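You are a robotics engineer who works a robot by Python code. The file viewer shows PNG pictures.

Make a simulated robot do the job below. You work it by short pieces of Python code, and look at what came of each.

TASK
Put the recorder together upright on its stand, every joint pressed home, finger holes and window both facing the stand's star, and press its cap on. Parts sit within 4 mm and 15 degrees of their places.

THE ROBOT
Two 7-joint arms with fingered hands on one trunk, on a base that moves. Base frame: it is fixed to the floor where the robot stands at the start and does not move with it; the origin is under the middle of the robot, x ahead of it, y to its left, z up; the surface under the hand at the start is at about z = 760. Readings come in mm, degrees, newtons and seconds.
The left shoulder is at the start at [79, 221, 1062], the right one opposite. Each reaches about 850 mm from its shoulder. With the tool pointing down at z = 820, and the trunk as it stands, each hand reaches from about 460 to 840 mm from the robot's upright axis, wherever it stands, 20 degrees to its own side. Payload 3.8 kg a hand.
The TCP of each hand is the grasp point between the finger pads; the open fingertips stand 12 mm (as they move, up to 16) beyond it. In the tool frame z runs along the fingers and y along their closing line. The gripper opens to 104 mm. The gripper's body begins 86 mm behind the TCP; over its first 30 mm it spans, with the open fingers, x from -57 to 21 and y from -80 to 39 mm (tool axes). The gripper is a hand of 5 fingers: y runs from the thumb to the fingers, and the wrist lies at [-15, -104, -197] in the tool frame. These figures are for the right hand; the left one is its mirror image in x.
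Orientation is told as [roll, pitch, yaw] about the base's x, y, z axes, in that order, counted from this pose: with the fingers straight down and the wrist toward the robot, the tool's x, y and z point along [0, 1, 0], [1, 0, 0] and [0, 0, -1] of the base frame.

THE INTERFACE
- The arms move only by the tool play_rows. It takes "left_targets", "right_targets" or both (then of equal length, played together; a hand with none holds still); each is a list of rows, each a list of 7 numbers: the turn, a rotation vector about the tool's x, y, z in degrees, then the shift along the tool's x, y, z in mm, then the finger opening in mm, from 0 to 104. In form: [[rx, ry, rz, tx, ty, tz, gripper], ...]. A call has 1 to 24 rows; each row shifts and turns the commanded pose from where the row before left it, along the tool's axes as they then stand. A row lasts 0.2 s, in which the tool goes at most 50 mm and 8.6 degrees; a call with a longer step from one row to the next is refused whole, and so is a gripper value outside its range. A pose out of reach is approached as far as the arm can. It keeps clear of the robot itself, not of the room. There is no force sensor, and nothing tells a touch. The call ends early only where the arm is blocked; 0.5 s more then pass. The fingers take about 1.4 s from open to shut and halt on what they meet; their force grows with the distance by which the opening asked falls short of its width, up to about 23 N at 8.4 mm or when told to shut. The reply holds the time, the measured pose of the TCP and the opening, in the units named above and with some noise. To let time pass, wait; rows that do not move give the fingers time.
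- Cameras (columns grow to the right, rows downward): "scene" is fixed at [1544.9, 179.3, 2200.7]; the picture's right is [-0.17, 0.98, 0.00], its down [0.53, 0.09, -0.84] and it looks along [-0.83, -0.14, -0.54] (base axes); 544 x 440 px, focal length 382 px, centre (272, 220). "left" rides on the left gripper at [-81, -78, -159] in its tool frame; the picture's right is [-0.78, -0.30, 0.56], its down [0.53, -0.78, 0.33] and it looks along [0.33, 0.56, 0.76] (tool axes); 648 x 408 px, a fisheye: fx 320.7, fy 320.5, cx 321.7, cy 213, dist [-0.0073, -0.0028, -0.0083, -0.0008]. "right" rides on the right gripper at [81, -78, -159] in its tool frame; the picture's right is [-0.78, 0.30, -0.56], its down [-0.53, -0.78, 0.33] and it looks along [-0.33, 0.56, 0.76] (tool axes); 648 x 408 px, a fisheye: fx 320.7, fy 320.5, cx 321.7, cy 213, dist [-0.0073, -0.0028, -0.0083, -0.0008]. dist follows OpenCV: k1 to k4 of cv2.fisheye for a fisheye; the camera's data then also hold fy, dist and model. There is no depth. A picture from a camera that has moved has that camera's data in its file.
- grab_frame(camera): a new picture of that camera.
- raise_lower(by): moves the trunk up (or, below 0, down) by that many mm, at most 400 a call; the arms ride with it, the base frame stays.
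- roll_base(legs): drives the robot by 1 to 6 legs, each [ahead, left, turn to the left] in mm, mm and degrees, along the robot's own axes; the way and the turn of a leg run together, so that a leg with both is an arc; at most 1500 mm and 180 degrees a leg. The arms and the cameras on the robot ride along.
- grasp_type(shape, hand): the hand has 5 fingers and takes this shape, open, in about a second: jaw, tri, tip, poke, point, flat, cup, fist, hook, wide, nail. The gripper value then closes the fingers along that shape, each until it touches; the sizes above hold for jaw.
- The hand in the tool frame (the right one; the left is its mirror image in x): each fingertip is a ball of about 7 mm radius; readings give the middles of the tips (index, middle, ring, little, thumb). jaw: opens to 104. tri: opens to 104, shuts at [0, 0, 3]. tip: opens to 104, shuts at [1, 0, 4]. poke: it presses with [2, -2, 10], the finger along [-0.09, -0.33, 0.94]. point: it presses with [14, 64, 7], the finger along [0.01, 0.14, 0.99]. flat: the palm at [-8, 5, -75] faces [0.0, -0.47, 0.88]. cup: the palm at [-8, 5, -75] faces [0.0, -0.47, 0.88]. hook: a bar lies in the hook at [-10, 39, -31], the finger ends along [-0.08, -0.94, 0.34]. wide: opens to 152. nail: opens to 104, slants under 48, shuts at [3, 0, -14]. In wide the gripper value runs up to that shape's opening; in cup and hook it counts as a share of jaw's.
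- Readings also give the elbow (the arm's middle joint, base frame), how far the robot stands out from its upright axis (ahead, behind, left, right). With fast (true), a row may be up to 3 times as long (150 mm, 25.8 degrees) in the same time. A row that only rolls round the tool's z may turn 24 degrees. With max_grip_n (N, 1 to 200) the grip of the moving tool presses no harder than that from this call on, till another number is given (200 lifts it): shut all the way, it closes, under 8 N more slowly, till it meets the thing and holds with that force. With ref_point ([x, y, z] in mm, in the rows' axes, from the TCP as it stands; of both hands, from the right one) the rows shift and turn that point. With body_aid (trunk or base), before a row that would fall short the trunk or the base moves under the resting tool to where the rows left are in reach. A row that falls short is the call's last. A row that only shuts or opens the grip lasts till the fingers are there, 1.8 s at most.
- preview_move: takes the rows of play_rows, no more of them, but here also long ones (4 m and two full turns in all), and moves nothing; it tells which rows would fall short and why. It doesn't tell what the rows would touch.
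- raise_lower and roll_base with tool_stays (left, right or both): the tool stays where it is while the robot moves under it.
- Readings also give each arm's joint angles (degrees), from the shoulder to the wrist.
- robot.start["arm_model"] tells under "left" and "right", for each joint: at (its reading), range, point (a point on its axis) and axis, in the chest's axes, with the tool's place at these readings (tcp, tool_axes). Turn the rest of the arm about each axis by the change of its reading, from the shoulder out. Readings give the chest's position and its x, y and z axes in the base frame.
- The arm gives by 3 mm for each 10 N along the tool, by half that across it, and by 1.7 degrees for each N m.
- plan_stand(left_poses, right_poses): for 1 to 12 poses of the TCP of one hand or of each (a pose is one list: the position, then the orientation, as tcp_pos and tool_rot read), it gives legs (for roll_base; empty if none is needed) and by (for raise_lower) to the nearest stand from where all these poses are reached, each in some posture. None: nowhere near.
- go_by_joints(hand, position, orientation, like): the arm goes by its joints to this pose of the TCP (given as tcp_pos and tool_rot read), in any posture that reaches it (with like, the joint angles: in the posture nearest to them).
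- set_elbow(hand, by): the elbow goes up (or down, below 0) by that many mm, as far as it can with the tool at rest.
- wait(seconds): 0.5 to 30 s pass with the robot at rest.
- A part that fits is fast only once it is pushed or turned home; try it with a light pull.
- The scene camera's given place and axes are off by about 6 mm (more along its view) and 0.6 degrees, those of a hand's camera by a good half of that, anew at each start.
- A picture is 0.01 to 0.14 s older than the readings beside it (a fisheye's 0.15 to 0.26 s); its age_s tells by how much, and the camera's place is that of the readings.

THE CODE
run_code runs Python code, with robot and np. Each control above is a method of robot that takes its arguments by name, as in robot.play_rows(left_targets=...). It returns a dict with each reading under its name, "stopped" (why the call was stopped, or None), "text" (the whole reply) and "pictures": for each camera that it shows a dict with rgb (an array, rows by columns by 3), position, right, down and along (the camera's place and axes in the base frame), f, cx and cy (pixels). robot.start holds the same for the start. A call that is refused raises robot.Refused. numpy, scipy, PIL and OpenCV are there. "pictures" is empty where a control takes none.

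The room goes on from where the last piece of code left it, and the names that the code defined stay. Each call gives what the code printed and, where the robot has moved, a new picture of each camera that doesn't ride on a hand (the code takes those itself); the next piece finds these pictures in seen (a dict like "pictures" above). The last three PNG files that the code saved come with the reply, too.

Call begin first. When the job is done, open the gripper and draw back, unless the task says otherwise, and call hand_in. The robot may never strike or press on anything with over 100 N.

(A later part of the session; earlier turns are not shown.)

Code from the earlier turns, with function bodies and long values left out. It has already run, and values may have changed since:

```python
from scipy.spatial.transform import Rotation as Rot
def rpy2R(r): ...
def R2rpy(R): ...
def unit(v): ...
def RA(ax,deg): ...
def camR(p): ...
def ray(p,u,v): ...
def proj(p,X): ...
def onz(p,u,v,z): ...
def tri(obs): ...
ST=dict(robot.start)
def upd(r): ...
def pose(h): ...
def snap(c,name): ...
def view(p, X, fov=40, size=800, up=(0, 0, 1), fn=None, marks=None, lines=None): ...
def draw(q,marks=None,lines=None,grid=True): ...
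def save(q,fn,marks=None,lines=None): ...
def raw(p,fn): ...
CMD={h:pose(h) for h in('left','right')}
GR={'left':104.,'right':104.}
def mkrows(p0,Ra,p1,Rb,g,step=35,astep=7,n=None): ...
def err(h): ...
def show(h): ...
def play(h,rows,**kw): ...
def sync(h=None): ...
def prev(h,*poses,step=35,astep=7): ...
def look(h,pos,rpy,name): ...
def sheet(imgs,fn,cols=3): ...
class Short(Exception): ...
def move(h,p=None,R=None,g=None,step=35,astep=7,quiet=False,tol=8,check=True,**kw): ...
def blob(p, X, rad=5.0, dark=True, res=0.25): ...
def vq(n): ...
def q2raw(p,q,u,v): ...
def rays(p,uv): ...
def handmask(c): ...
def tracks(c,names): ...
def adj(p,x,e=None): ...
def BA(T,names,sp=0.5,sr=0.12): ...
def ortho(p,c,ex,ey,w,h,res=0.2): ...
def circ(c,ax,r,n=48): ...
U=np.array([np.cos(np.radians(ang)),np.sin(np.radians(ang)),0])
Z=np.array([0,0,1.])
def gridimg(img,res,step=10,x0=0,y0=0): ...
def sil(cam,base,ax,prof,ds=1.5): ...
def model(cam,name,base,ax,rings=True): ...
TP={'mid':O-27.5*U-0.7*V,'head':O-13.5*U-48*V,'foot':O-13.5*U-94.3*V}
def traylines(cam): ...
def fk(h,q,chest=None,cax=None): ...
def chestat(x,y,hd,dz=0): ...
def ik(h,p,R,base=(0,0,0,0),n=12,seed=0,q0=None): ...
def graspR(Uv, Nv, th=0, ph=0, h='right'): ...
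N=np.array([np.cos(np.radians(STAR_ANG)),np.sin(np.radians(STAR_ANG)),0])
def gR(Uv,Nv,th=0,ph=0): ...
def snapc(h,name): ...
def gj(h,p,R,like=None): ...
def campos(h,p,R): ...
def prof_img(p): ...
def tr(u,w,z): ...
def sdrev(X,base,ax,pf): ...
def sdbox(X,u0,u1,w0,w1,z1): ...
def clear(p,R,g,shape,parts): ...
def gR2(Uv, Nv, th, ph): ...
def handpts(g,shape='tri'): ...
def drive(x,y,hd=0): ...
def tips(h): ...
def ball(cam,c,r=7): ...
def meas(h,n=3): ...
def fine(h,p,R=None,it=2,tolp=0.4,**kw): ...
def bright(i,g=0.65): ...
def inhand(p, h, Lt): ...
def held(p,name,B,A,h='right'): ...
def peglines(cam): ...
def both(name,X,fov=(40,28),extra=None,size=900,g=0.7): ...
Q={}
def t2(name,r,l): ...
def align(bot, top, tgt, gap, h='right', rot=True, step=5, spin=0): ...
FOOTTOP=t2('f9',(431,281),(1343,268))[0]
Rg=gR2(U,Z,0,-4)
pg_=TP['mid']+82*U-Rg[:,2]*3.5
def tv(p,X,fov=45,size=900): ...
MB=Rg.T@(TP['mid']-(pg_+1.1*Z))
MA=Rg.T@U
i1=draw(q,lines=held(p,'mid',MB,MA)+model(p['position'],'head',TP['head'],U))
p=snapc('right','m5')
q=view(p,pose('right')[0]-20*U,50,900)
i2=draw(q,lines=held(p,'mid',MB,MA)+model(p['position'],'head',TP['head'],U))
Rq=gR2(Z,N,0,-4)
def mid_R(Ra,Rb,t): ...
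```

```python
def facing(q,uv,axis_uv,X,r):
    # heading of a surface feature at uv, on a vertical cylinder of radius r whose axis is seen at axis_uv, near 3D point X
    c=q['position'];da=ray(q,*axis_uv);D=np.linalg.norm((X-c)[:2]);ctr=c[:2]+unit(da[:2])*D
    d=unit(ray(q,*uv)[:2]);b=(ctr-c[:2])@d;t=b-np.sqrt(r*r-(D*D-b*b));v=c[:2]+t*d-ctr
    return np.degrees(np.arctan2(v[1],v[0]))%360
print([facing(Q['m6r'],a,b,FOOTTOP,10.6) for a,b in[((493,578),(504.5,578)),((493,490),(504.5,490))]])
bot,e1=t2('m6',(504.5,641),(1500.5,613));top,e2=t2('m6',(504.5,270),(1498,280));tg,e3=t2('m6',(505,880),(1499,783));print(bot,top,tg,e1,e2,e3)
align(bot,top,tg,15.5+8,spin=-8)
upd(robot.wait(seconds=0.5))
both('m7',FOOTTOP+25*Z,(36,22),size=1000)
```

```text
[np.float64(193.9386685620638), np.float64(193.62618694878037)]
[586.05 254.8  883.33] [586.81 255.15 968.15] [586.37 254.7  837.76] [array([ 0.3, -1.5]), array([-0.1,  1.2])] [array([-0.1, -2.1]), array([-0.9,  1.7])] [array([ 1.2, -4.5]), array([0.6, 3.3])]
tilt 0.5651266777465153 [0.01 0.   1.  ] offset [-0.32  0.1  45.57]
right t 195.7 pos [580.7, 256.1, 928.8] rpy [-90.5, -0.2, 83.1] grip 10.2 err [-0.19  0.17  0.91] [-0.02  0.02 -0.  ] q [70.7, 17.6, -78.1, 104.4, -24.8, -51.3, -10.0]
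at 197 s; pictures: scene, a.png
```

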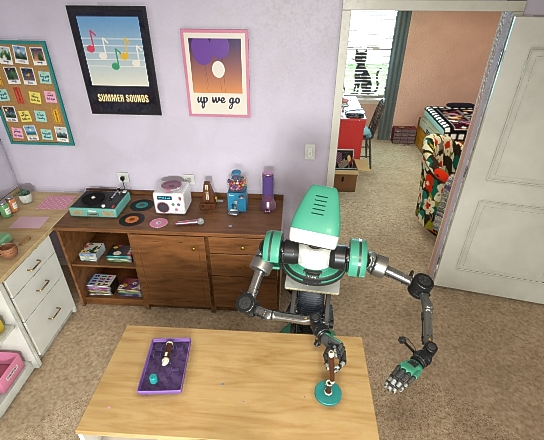

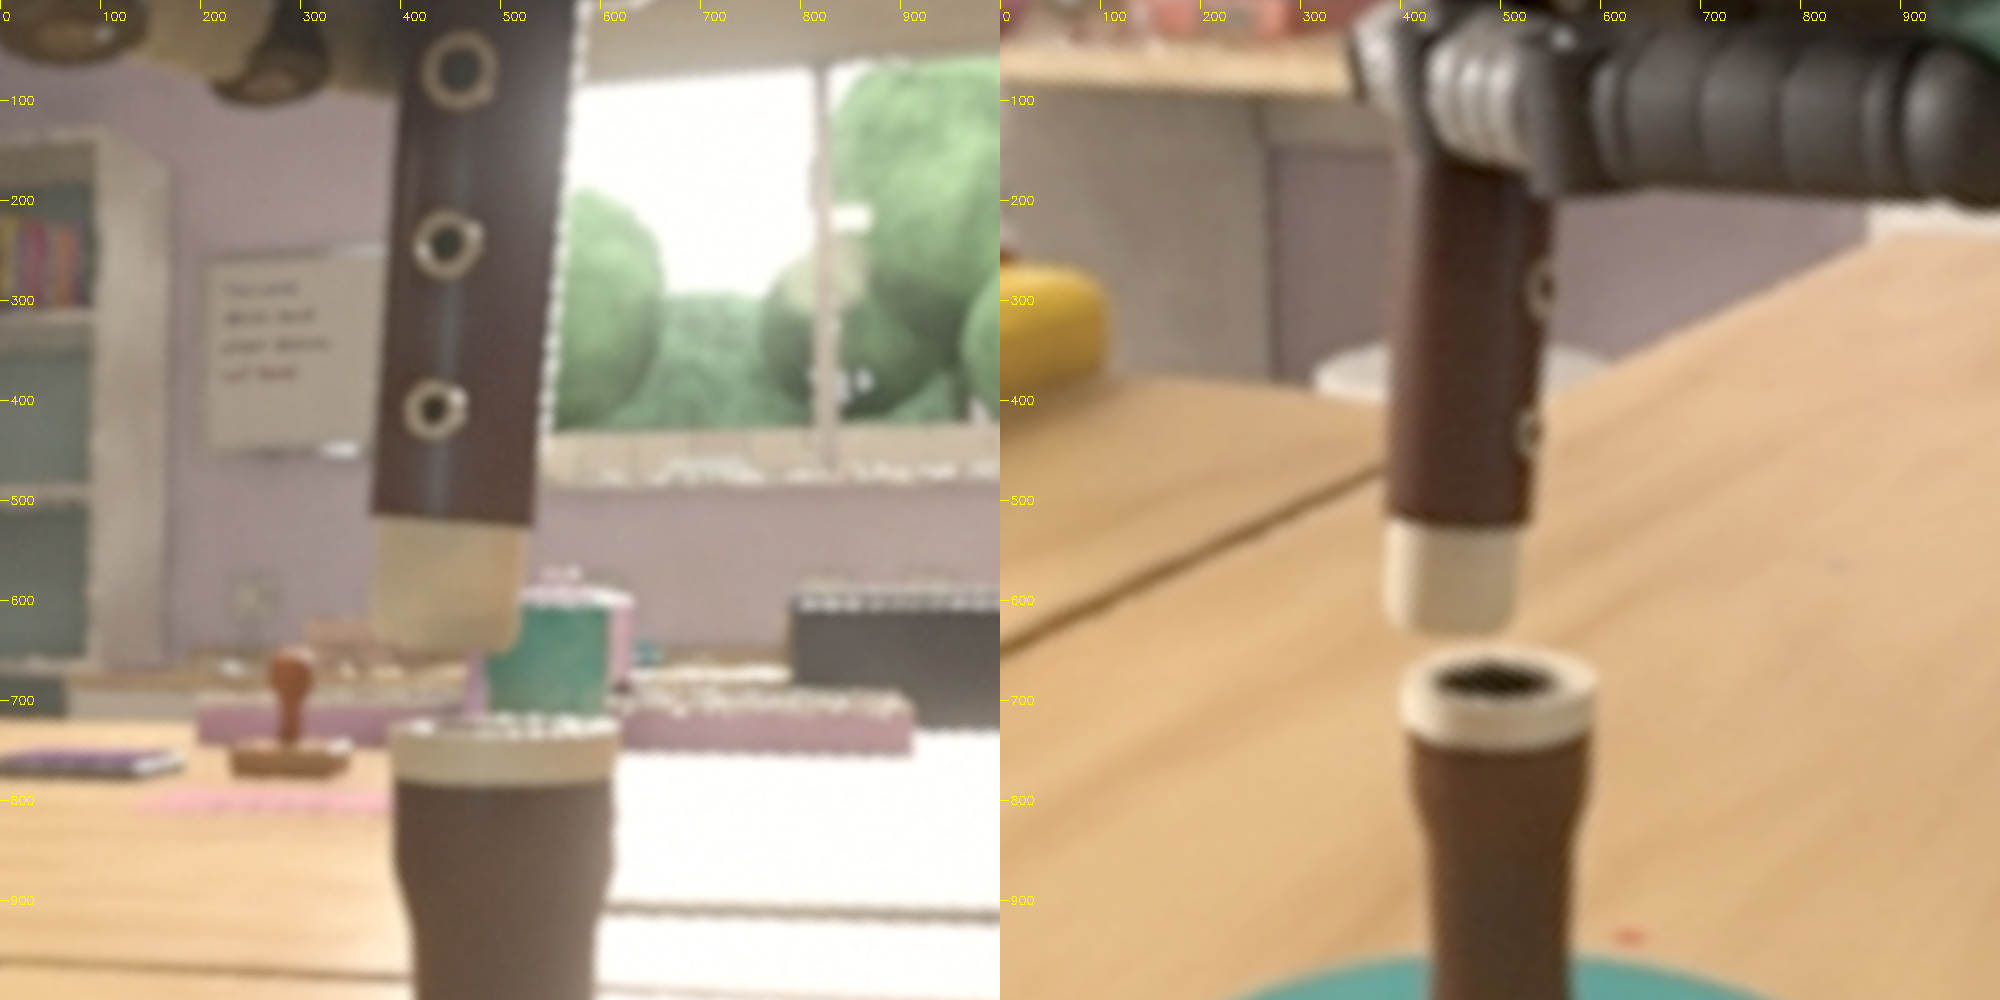

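```python
def watch(X,n=6,fov=40,dt=0.7,h='right',size=500):
    ims=[]
    for i in range(n):
        upd(robot.wait(seconds=dt));p=snapc(h,'tmp');q=view(p,X,fov,size,up=Z);q['rgb']=bright(q['rgb'],.7);ims.append(draw(q))
        print(ST['right_grip_width'],ST['right_fingertips'][0],ST['right_fingertips'][1],ST['right_fingertips'][4])
    sheet(ims,'a.png',4)
watch(FOOTTOP+45*Z,8,48)
```

```text
10.1 [9.9, 13.0, 5.1] [-10.2, 12.4, 4.4] [1.8, -17.0, 2.9]
10.1 [9.9, 13.0, 5.1] [-10.2, 12.4, 4.4] [1.8, -17.0, 2.9]
10.1 [9.9, 13.0, 5.1] [-9.7, 13.4, 5.1] [-0.4, -16.4, 2.6]
10.1 [9.9, 13.0, 5.1] [-9.7, 13.4, 5.1] [-0.4, -16.4, 2.6]
11.2 [8.6, 13.1, 5.1] [-9.6, 13.5, 3.6] [-1.2, -15.5, 3.4]
11.2 [8.6, 13.1, 5.1] [-9.6, 13.5, 3.6] [-1.2, -15.5, 3.4]
11.2 [8.6, 13.1, 5.1] [-9.6, 13.5, 3.6] [-1.2, -15.5, 3.4]
11.2 [8.6, 13.1, 5.1] [-9.6, 13.5, 3.6] [-1.2, -15.5, 3.4]
at 202 s; pictures: scene, a.png
```

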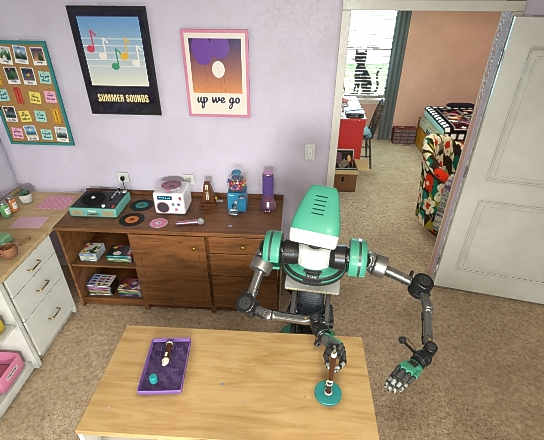

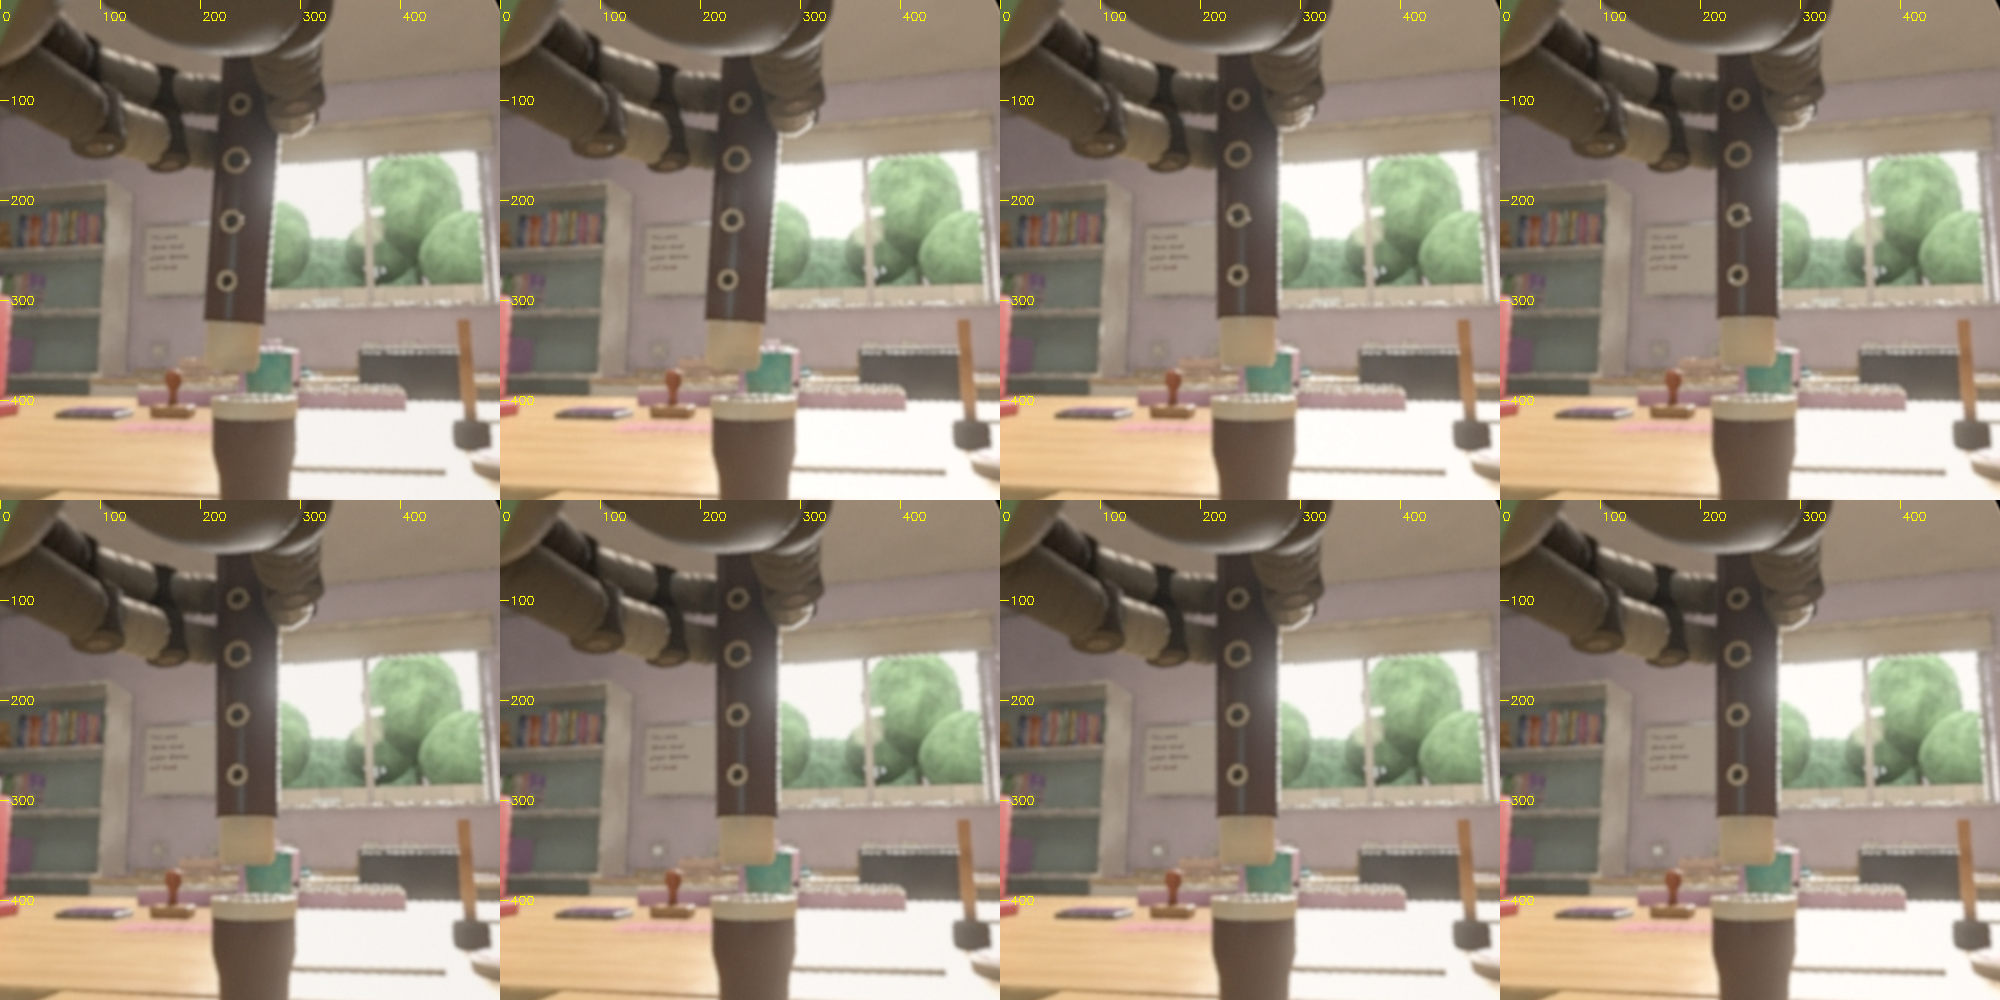

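```python
both('m8',FOOTTOP+25*Z,(36,22),size=1000)
```

```text
at 202 s; pictures: a.png
```

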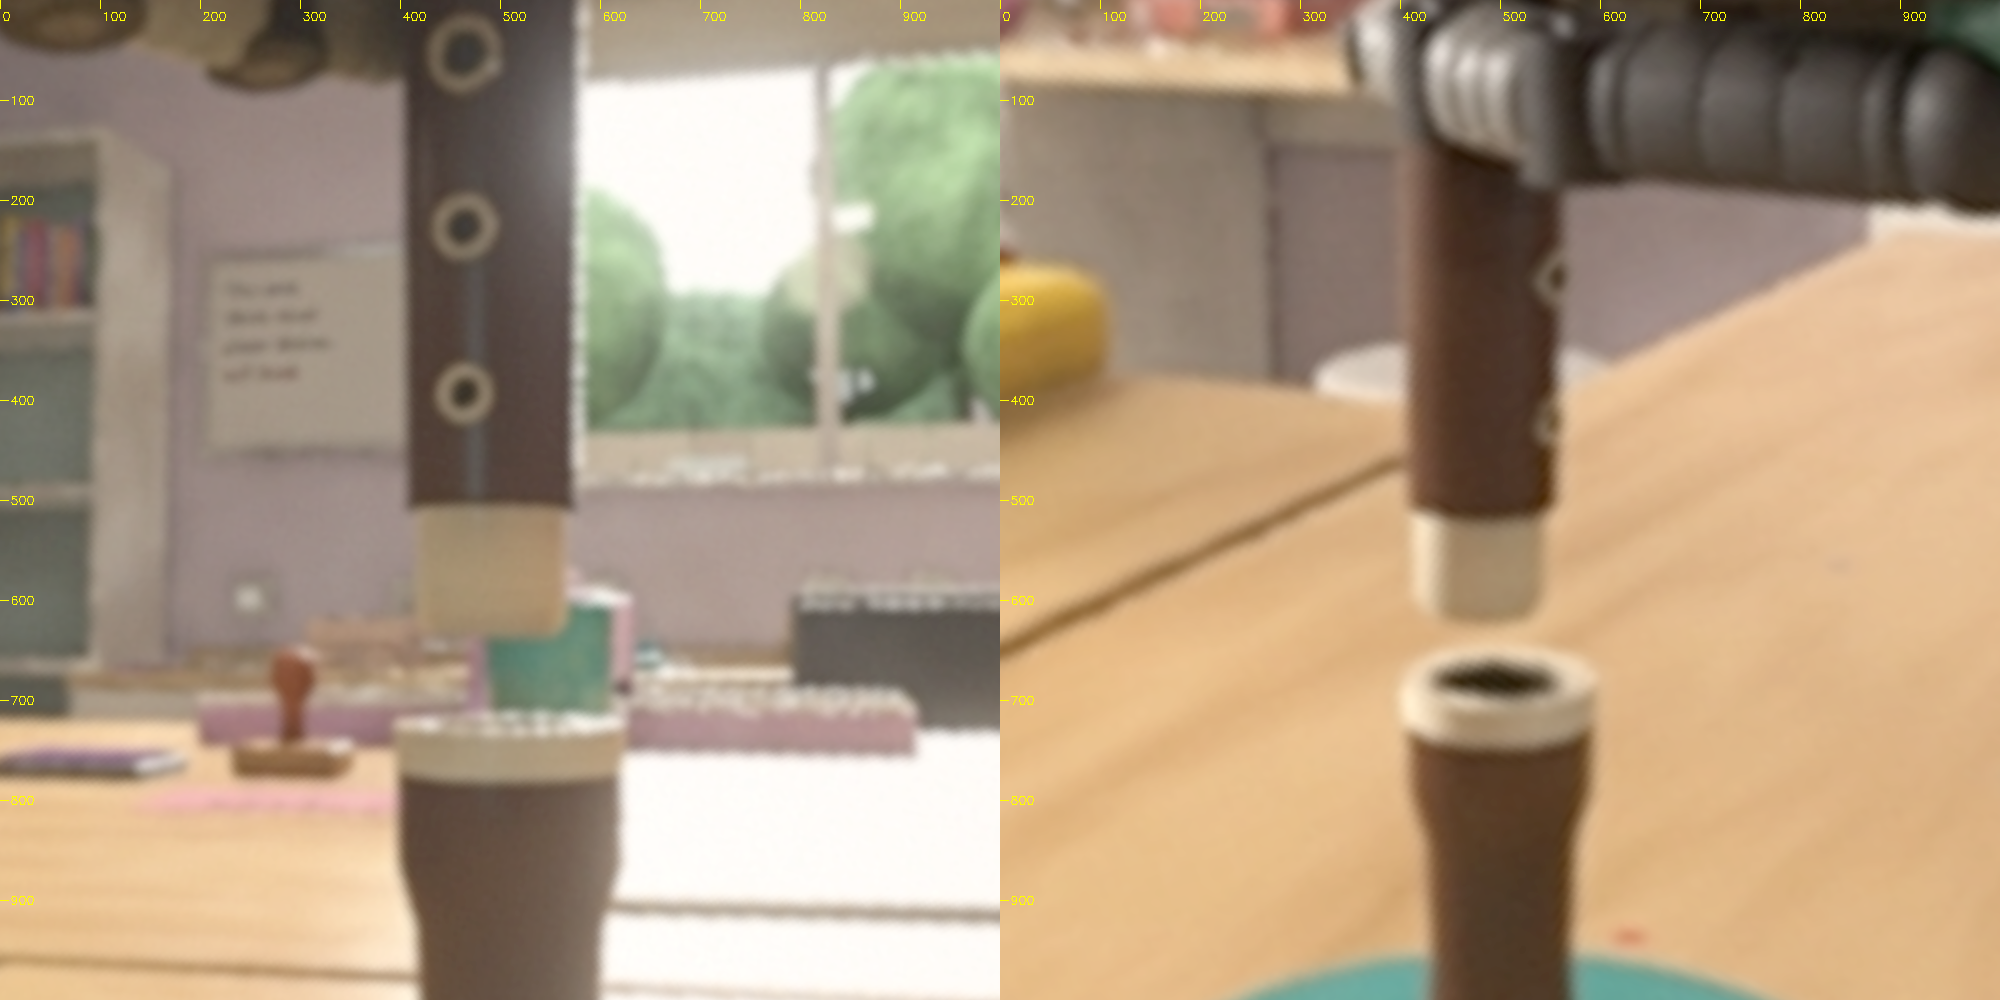

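```python
print([facing(Q['m8r'],a,b,FOOTTOP,10.6) for a,b in[((464,393),(492.5,393)),((465,227),(492.5,227))]])
bot,e1=t2('m8',(492,634),(1479,610));top,e2=t2('m8',(492.5,140),(1484,180));tg,e3=t2('m8',(510,722),(1498,680));print(bot,top,tg,e1,e2,e3)
align(bot,top,tg,2.5,spin=3,step=3)
both('m9',FOOTTOP+20*Z,(36,22),size=1000)
```

```text
[np.float64(181.62786099020488), np.float64(182.09702690961467)]
[587.85 257.26 848.23] [586.72 257.14 904.25] [586.54 254.68 838.38] [array([ 1. , -3.4]), array([-0.2,  3.2])] [array([-1.4,  7.9]), array([ 2.5, -7.2])] [array([ 1.1, -3.5]), array([-0. ,  3.2])]
tilt 1.1697898596165586 [-0.02 -0.    1.  ] offset [1.31 2.58 9.85]
right t 203.4 pos [580.7, 253.6, 920.0] rpy [-89.5, 0.1, 86.2] grip 11.0 err [-0.57  0.35 -0.67] [-0.07 -0.12  0.1 ] q [71.4, 20.1, -78.9, 105.2, -23.0, -47.3, -9.1]
at 204 s; pictures: scene, a.png
```

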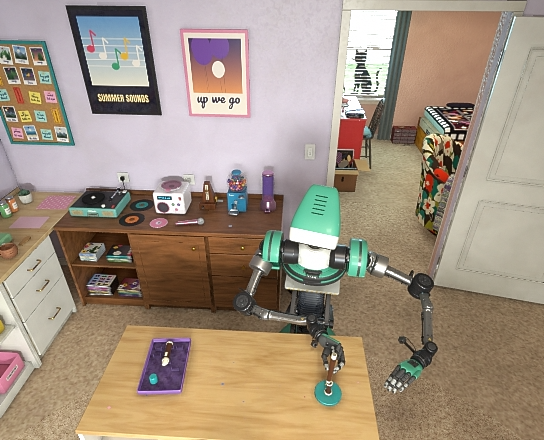

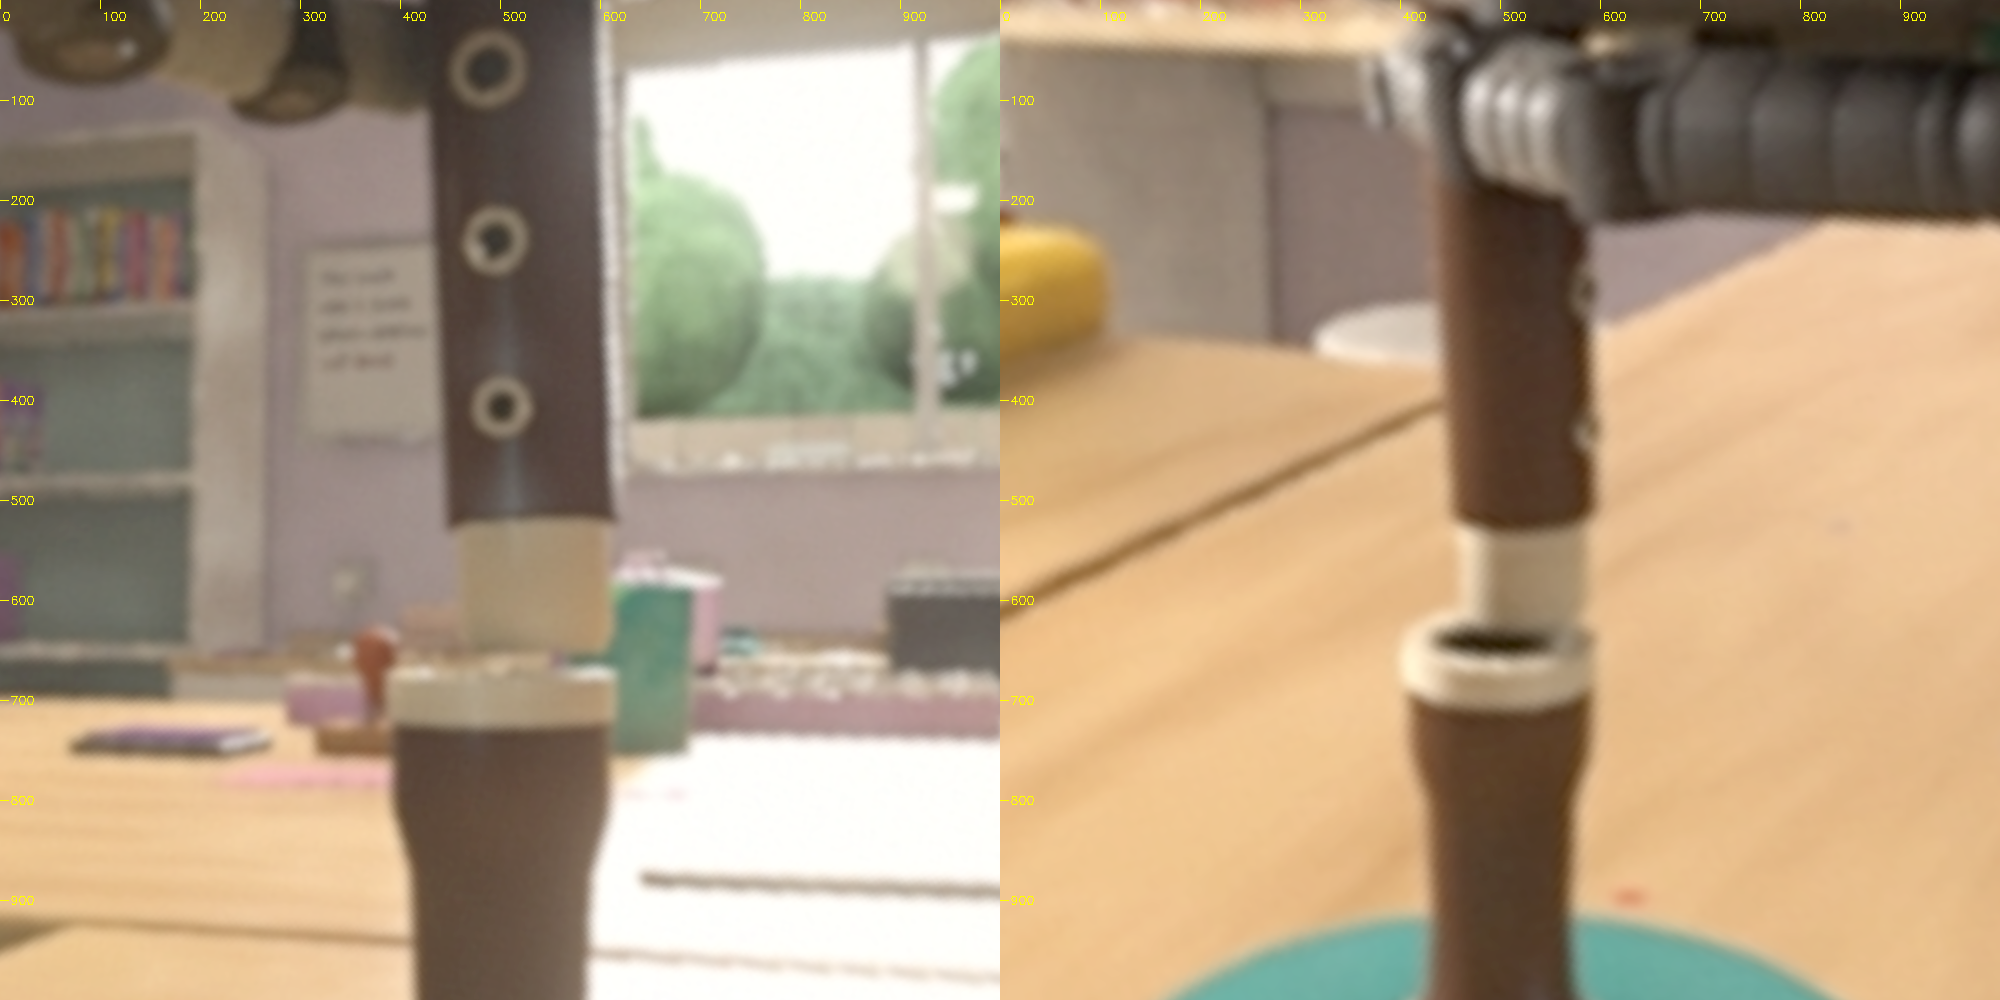

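```python
def shifts(h,ds,g=None,**kw):
    # one row per base-frame shift
    R=CMD[h][1];rows=[[0,0,0,*map(float,R.T@np.array(d,float)),GR[h]] for d in ds]
    r=upd(robot.play_rows(**{h+'_targets':rows},**kw));CMD[h]=(CMD[h][0]+np.sum(ds,0),R)
    extra=r['text'].split('time_s')[0].strip()
    if extra or r['stopped']: print('MSG',extra,r['stopped'])
    show(h)
bot,e1=t2('m9',(538,648),(1526,625));tg,e3=t2('m9',(503,672),(1497,641));print(bot,tg,e1,e3)
d=tg-bot;d[2]=0
shifts('right',[d,[0,0,-3],[0,0,-3]])
upd(robot.wait(seconds=0.5))
both('m10',FOOTTOP+20*Z,(36,22),size=1000)
```

```text
[584.59 250.82 840.74] [586.25 255.44 838.71] [array([-1.1,  3.6]), array([ 0.1, -3.3])] [array([ 1.1, -3.4]), array([-0. ,  3.2])]
right t 204.7 pos [583.5, 260.5, 915.3] rpy [-89.5, 0.1, 86.3] grip 11.0 err [0.57 2.63 0.63] [-0.07 -0.12  0.2 ] q [70.9, 19.0, -79.0, 103.6, -24.0, -46.7, -8.7]
at 205 s; pictures: scene, a.png
```

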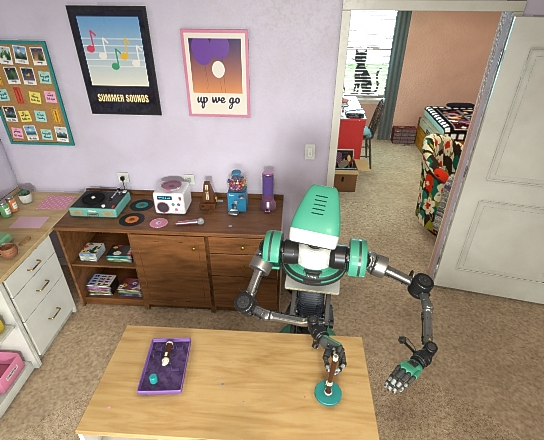

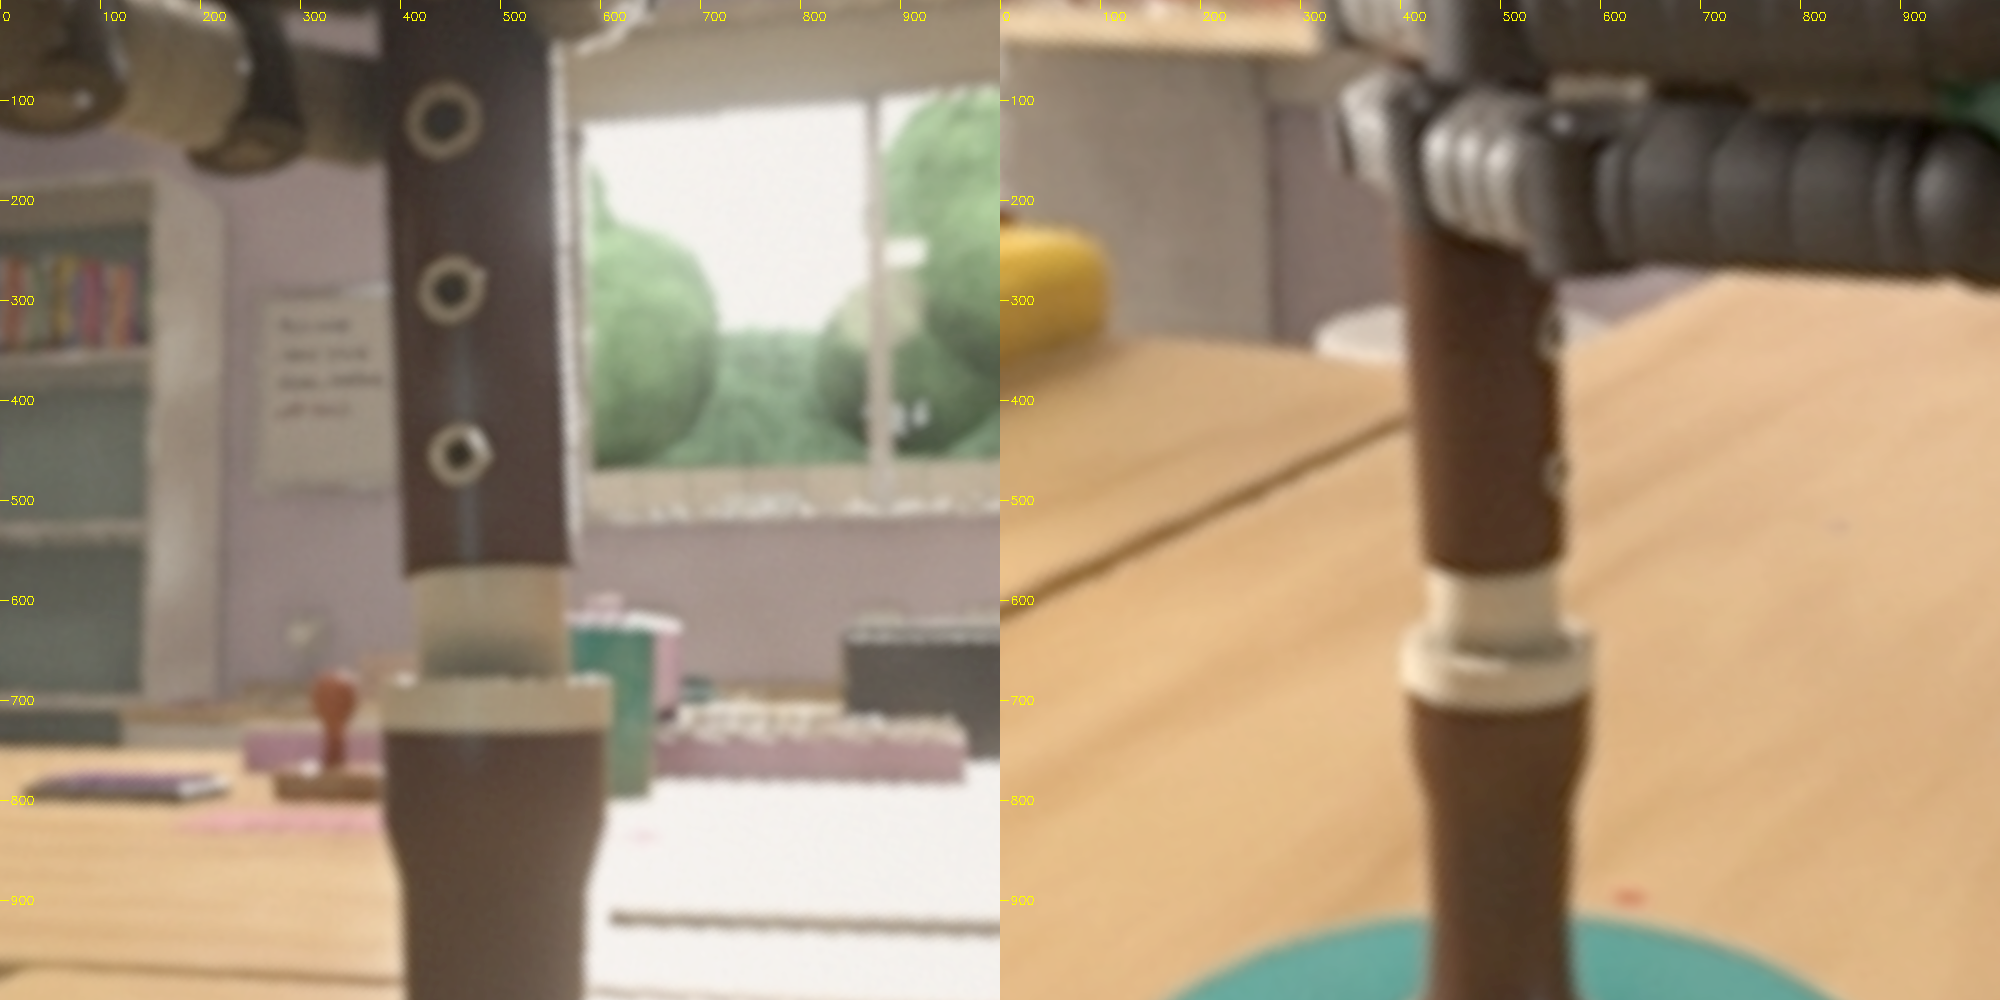

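```python
bot,e1=t2('m10',(495,678),(1497,641));top,e2=t2('m10',(472,200),(1482,245));print(bot,top,e1,e2)
align(bot,top,bot,-3,step=1.5)
shifts('right',[[0,0,-1.5]]*2)
upd(robot.wait(seconds=0.5));show('right')
both('m11',FOOTTOP+20*Z,(36,22),size=1000)
```

```text
[585.87 256.15 838.65] [585.62 259.4  892.09] [array([ 1.9, -6. ]), array([-0.2,  5.5])] [array([-1.9,  9.6]), array([ 2.9, -8.7])]
tilt 3.4936115750431602 [-0.    0.06  1.  ] offset [0. 0. 0.]
right t 206.3 pos [583.4, 254.6, 915.0] rpy [-89.0, -3.5, 86.3] grip 10.4 err [0.12 1.35 3.35] [ 0.07 -0.13  0.21] q [68.5, 19.8, -77.4, 103.9, -27.5, -45.0, -4.9]
right t 207.4 pos [584.6, 251.8, 912.3] rpy [-89.0, -3.4, 86.3] grip 10.3 err [ 1.32 -1.45  3.65] [-0.03 -0.12  0.21] q [68.3, 19.8, -77.4, 103.7, -27.9, -44.8, -4.7]
right t 207.9 pos [584.5, 251.8, 912.2] rpy [-89.0, -3.4, 86.3] grip 10.3 err [ 1.22 -1.45  3.55] [-0.03 -0.12  0.21] q [68.3, 19.8, -77.4, 103.7, -27.9, -44.8, -4.7]
at 208 s; pictures: scene, a.png
```

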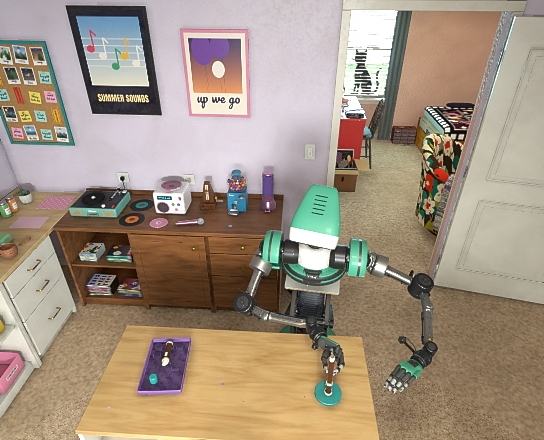

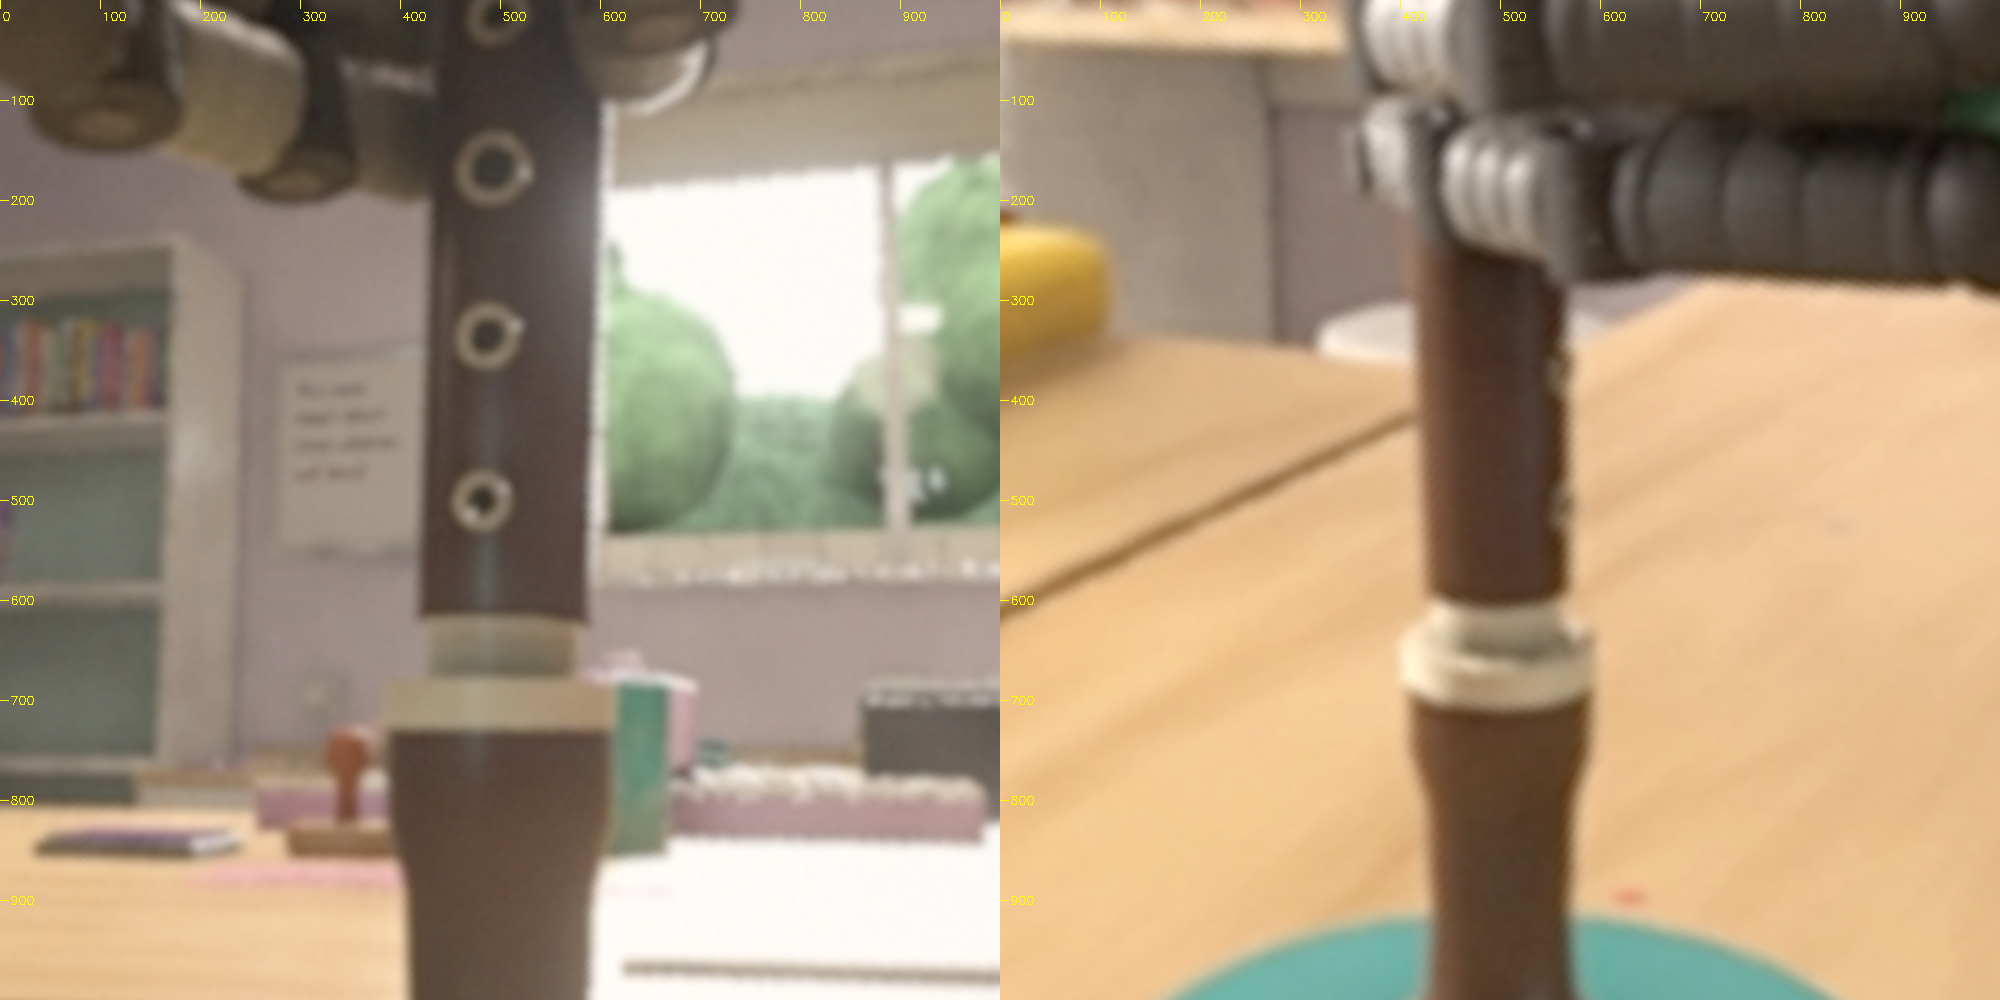

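```python
print([facing(Q['m11r'],a,b,FOOTTOP,10.6) for a,b in[((482,500),(506.5,500)),((488,336),(511,336))]])
bot,e1=t2('m11',(502,675),(1497,641));top,e2=t2('m11',(515,200),(1490,250));print(bot,top,e1,e2)
a=unit(top-bot);d=-a*70;d[2]=0;print(d)
shifts('right',[d*0.8,[0,0,-1.5],[0,0,-1.5],[0,0,-1.5],[0,0,-1.5]])
upd(robot.wait(seconds=0.5));show('right')
both('m12',FOOTTOP+20*Z,(36,22),size=1000)
```

```text
[np.float64(186.31958783026312), np.float64(186.81978819953233)]
[586.23 255.54 838.71] [586.83 254.72 891.56] [array([ 1.2, -3.6]), array([-0.3,  3.2])] [array([-3.6, 17. ]), array([  5.8, -15.2])]
[-0.8   1.08  0.  ]
right t 209.2 pos [582.5, 255.4, 909.0] rpy [-89.4, -3.5, 86.2] grip 9.8 err [-0.14  1.29  6.35] [ 0.04 -0.52  0.08] q [67.6, 19.5, -77.4, 103.2, -29.2, -44.5, -4.3]
right t 209.7 pos [582.7, 255.2, 908.6] rpy [-89.3, -3.5, 86.3] grip 10.0 err [0.06 1.09 5.95] [ 0.05 -0.43  0.19] q [67.6, 19.6, -77.4, 103.2, -29.2, -44.5, -4.3]
at 210 s; pictures: scene, a.png
```

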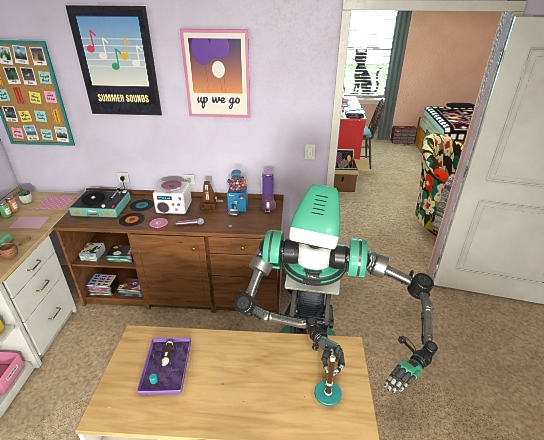

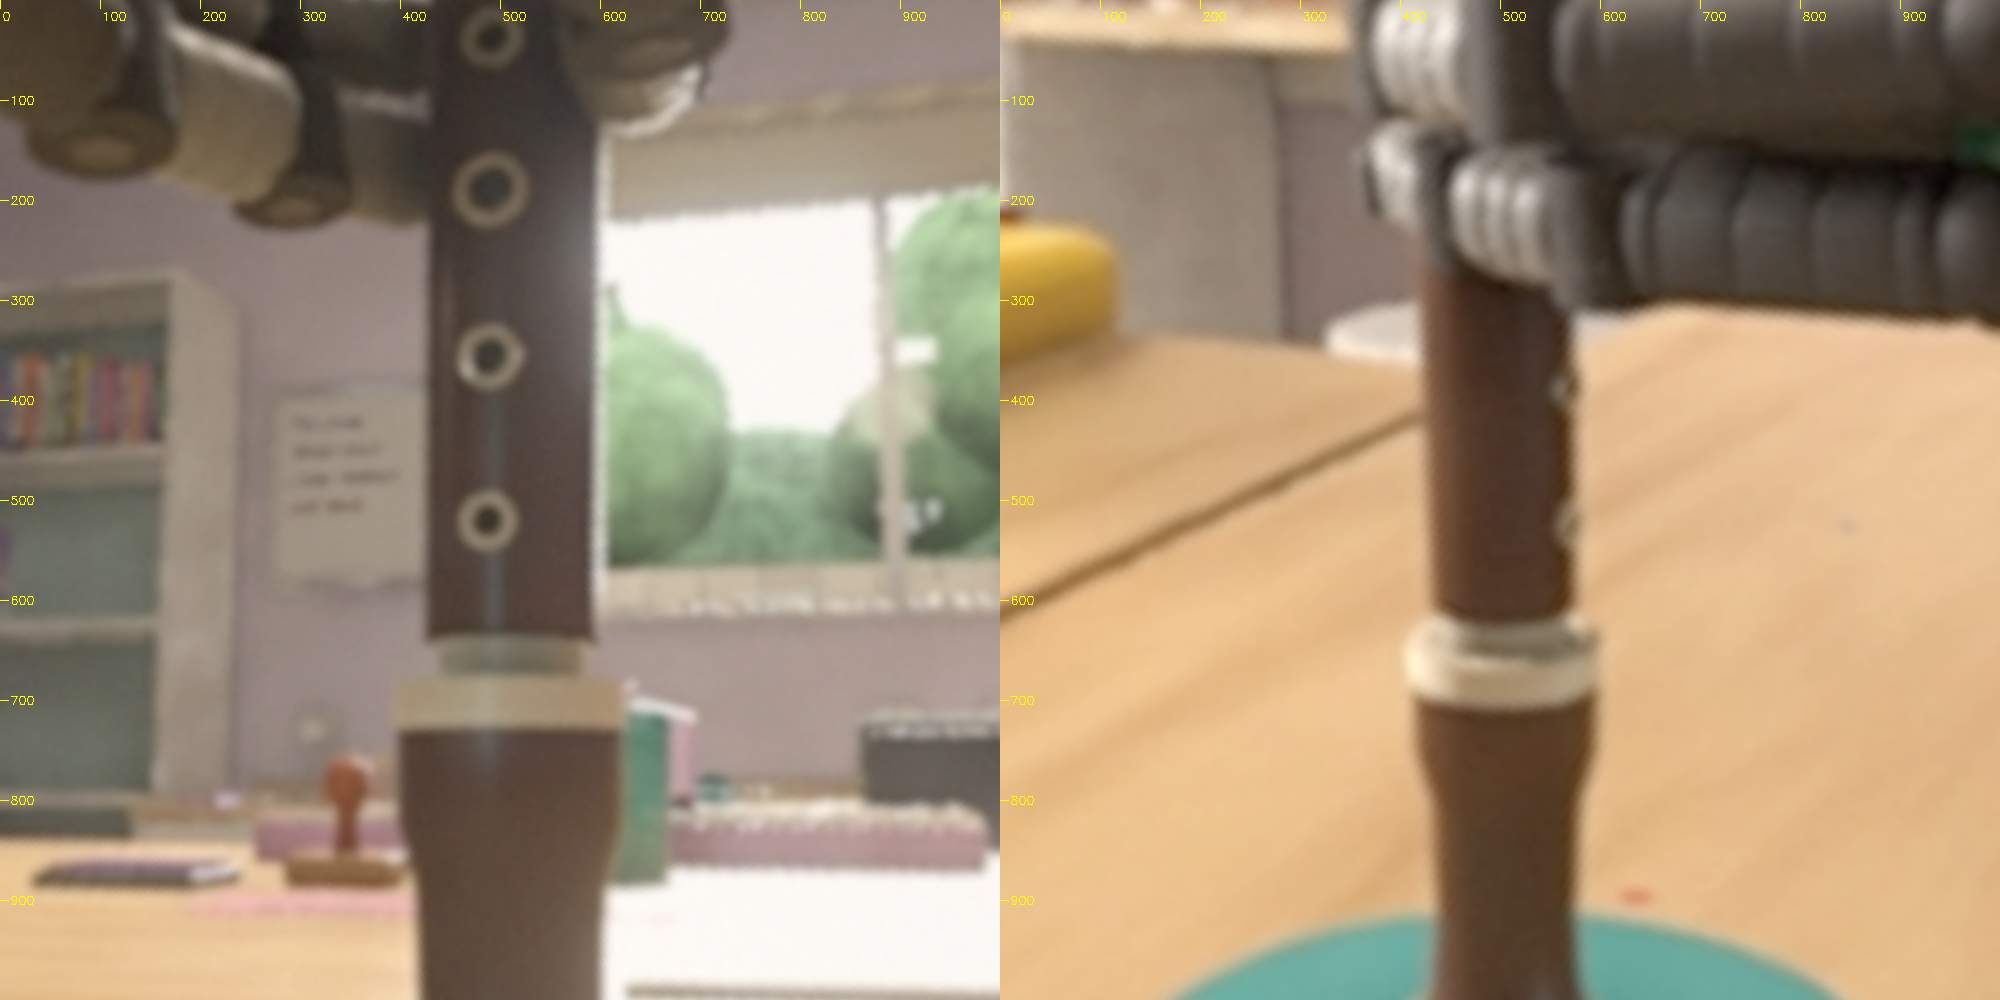

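```python
ims=[]
for i in range(3):
    shifts('right',[[0,0,-1],[0,0,-1]]);upd(robot.wait(seconds=0.5));e=err('right');print(e,ST['right_fingertips'][0],ST['right_fingertips'][4])
    p=snapc('right','tmp');q=view(p,FOOTTOP+20*Z,36,660,up=Z);q['rgb']=bright(q['rgb']);ims.append(draw(q))
    if e[0][2]>9.5: break
sheet(ims,'a.png',3)
```

```text
right t 210.4 pos [582.5, 254.5, 908.1] rpy [-89.5, -3.3, 86.3] grip 10.0 err [-0.14  0.39  7.45] [-0.16 -0.61  0.18] q [67.4, 19.5, -77.4, 103.1, -29.5, -44.4, -4.2]
(array([-0.14,  0.29,  7.55]), array([ 0.04, -0.62,  0.18])) [8.9, 11.2, 3.4] [-1.2, -16.4, 2.8]
right t 211.6 pos [583.3, 253.7, 905.0] rpy [-89.3, -3.4, 86.3] grip 10.8 err [ 0.66 -0.41  6.35] [-0.05 -0.42  0.19] q [67.1, 19.6, -77.5, 103.0, -29.8, -44.4, -4.1]
(array([ 0.56, -0.61,  4.15]), array([-0.24, -0.31,  0.1 ])) [7.8, 11.7, 3.5] [-1.1, -16.9, 3.2]
right t 212.8 pos [583.0, 254.0, 902.3] rpy [-89.5, -3.3, 86.3] grip 11.1 err [ 0.36 -0.11  5.65] [-0.16 -0.61  0.18] q [67.0, 19.5, -77.5, 102.8, -30.1, -44.3, -4.0]
(array([-0.84, -0.51,  6.15]), array([-0.16, -0.61,  0.18])) [7.9, 11.2, 3.7] [-1.1, -16.9, 3.2]
at 213 s; pictures: scene, a.png
```

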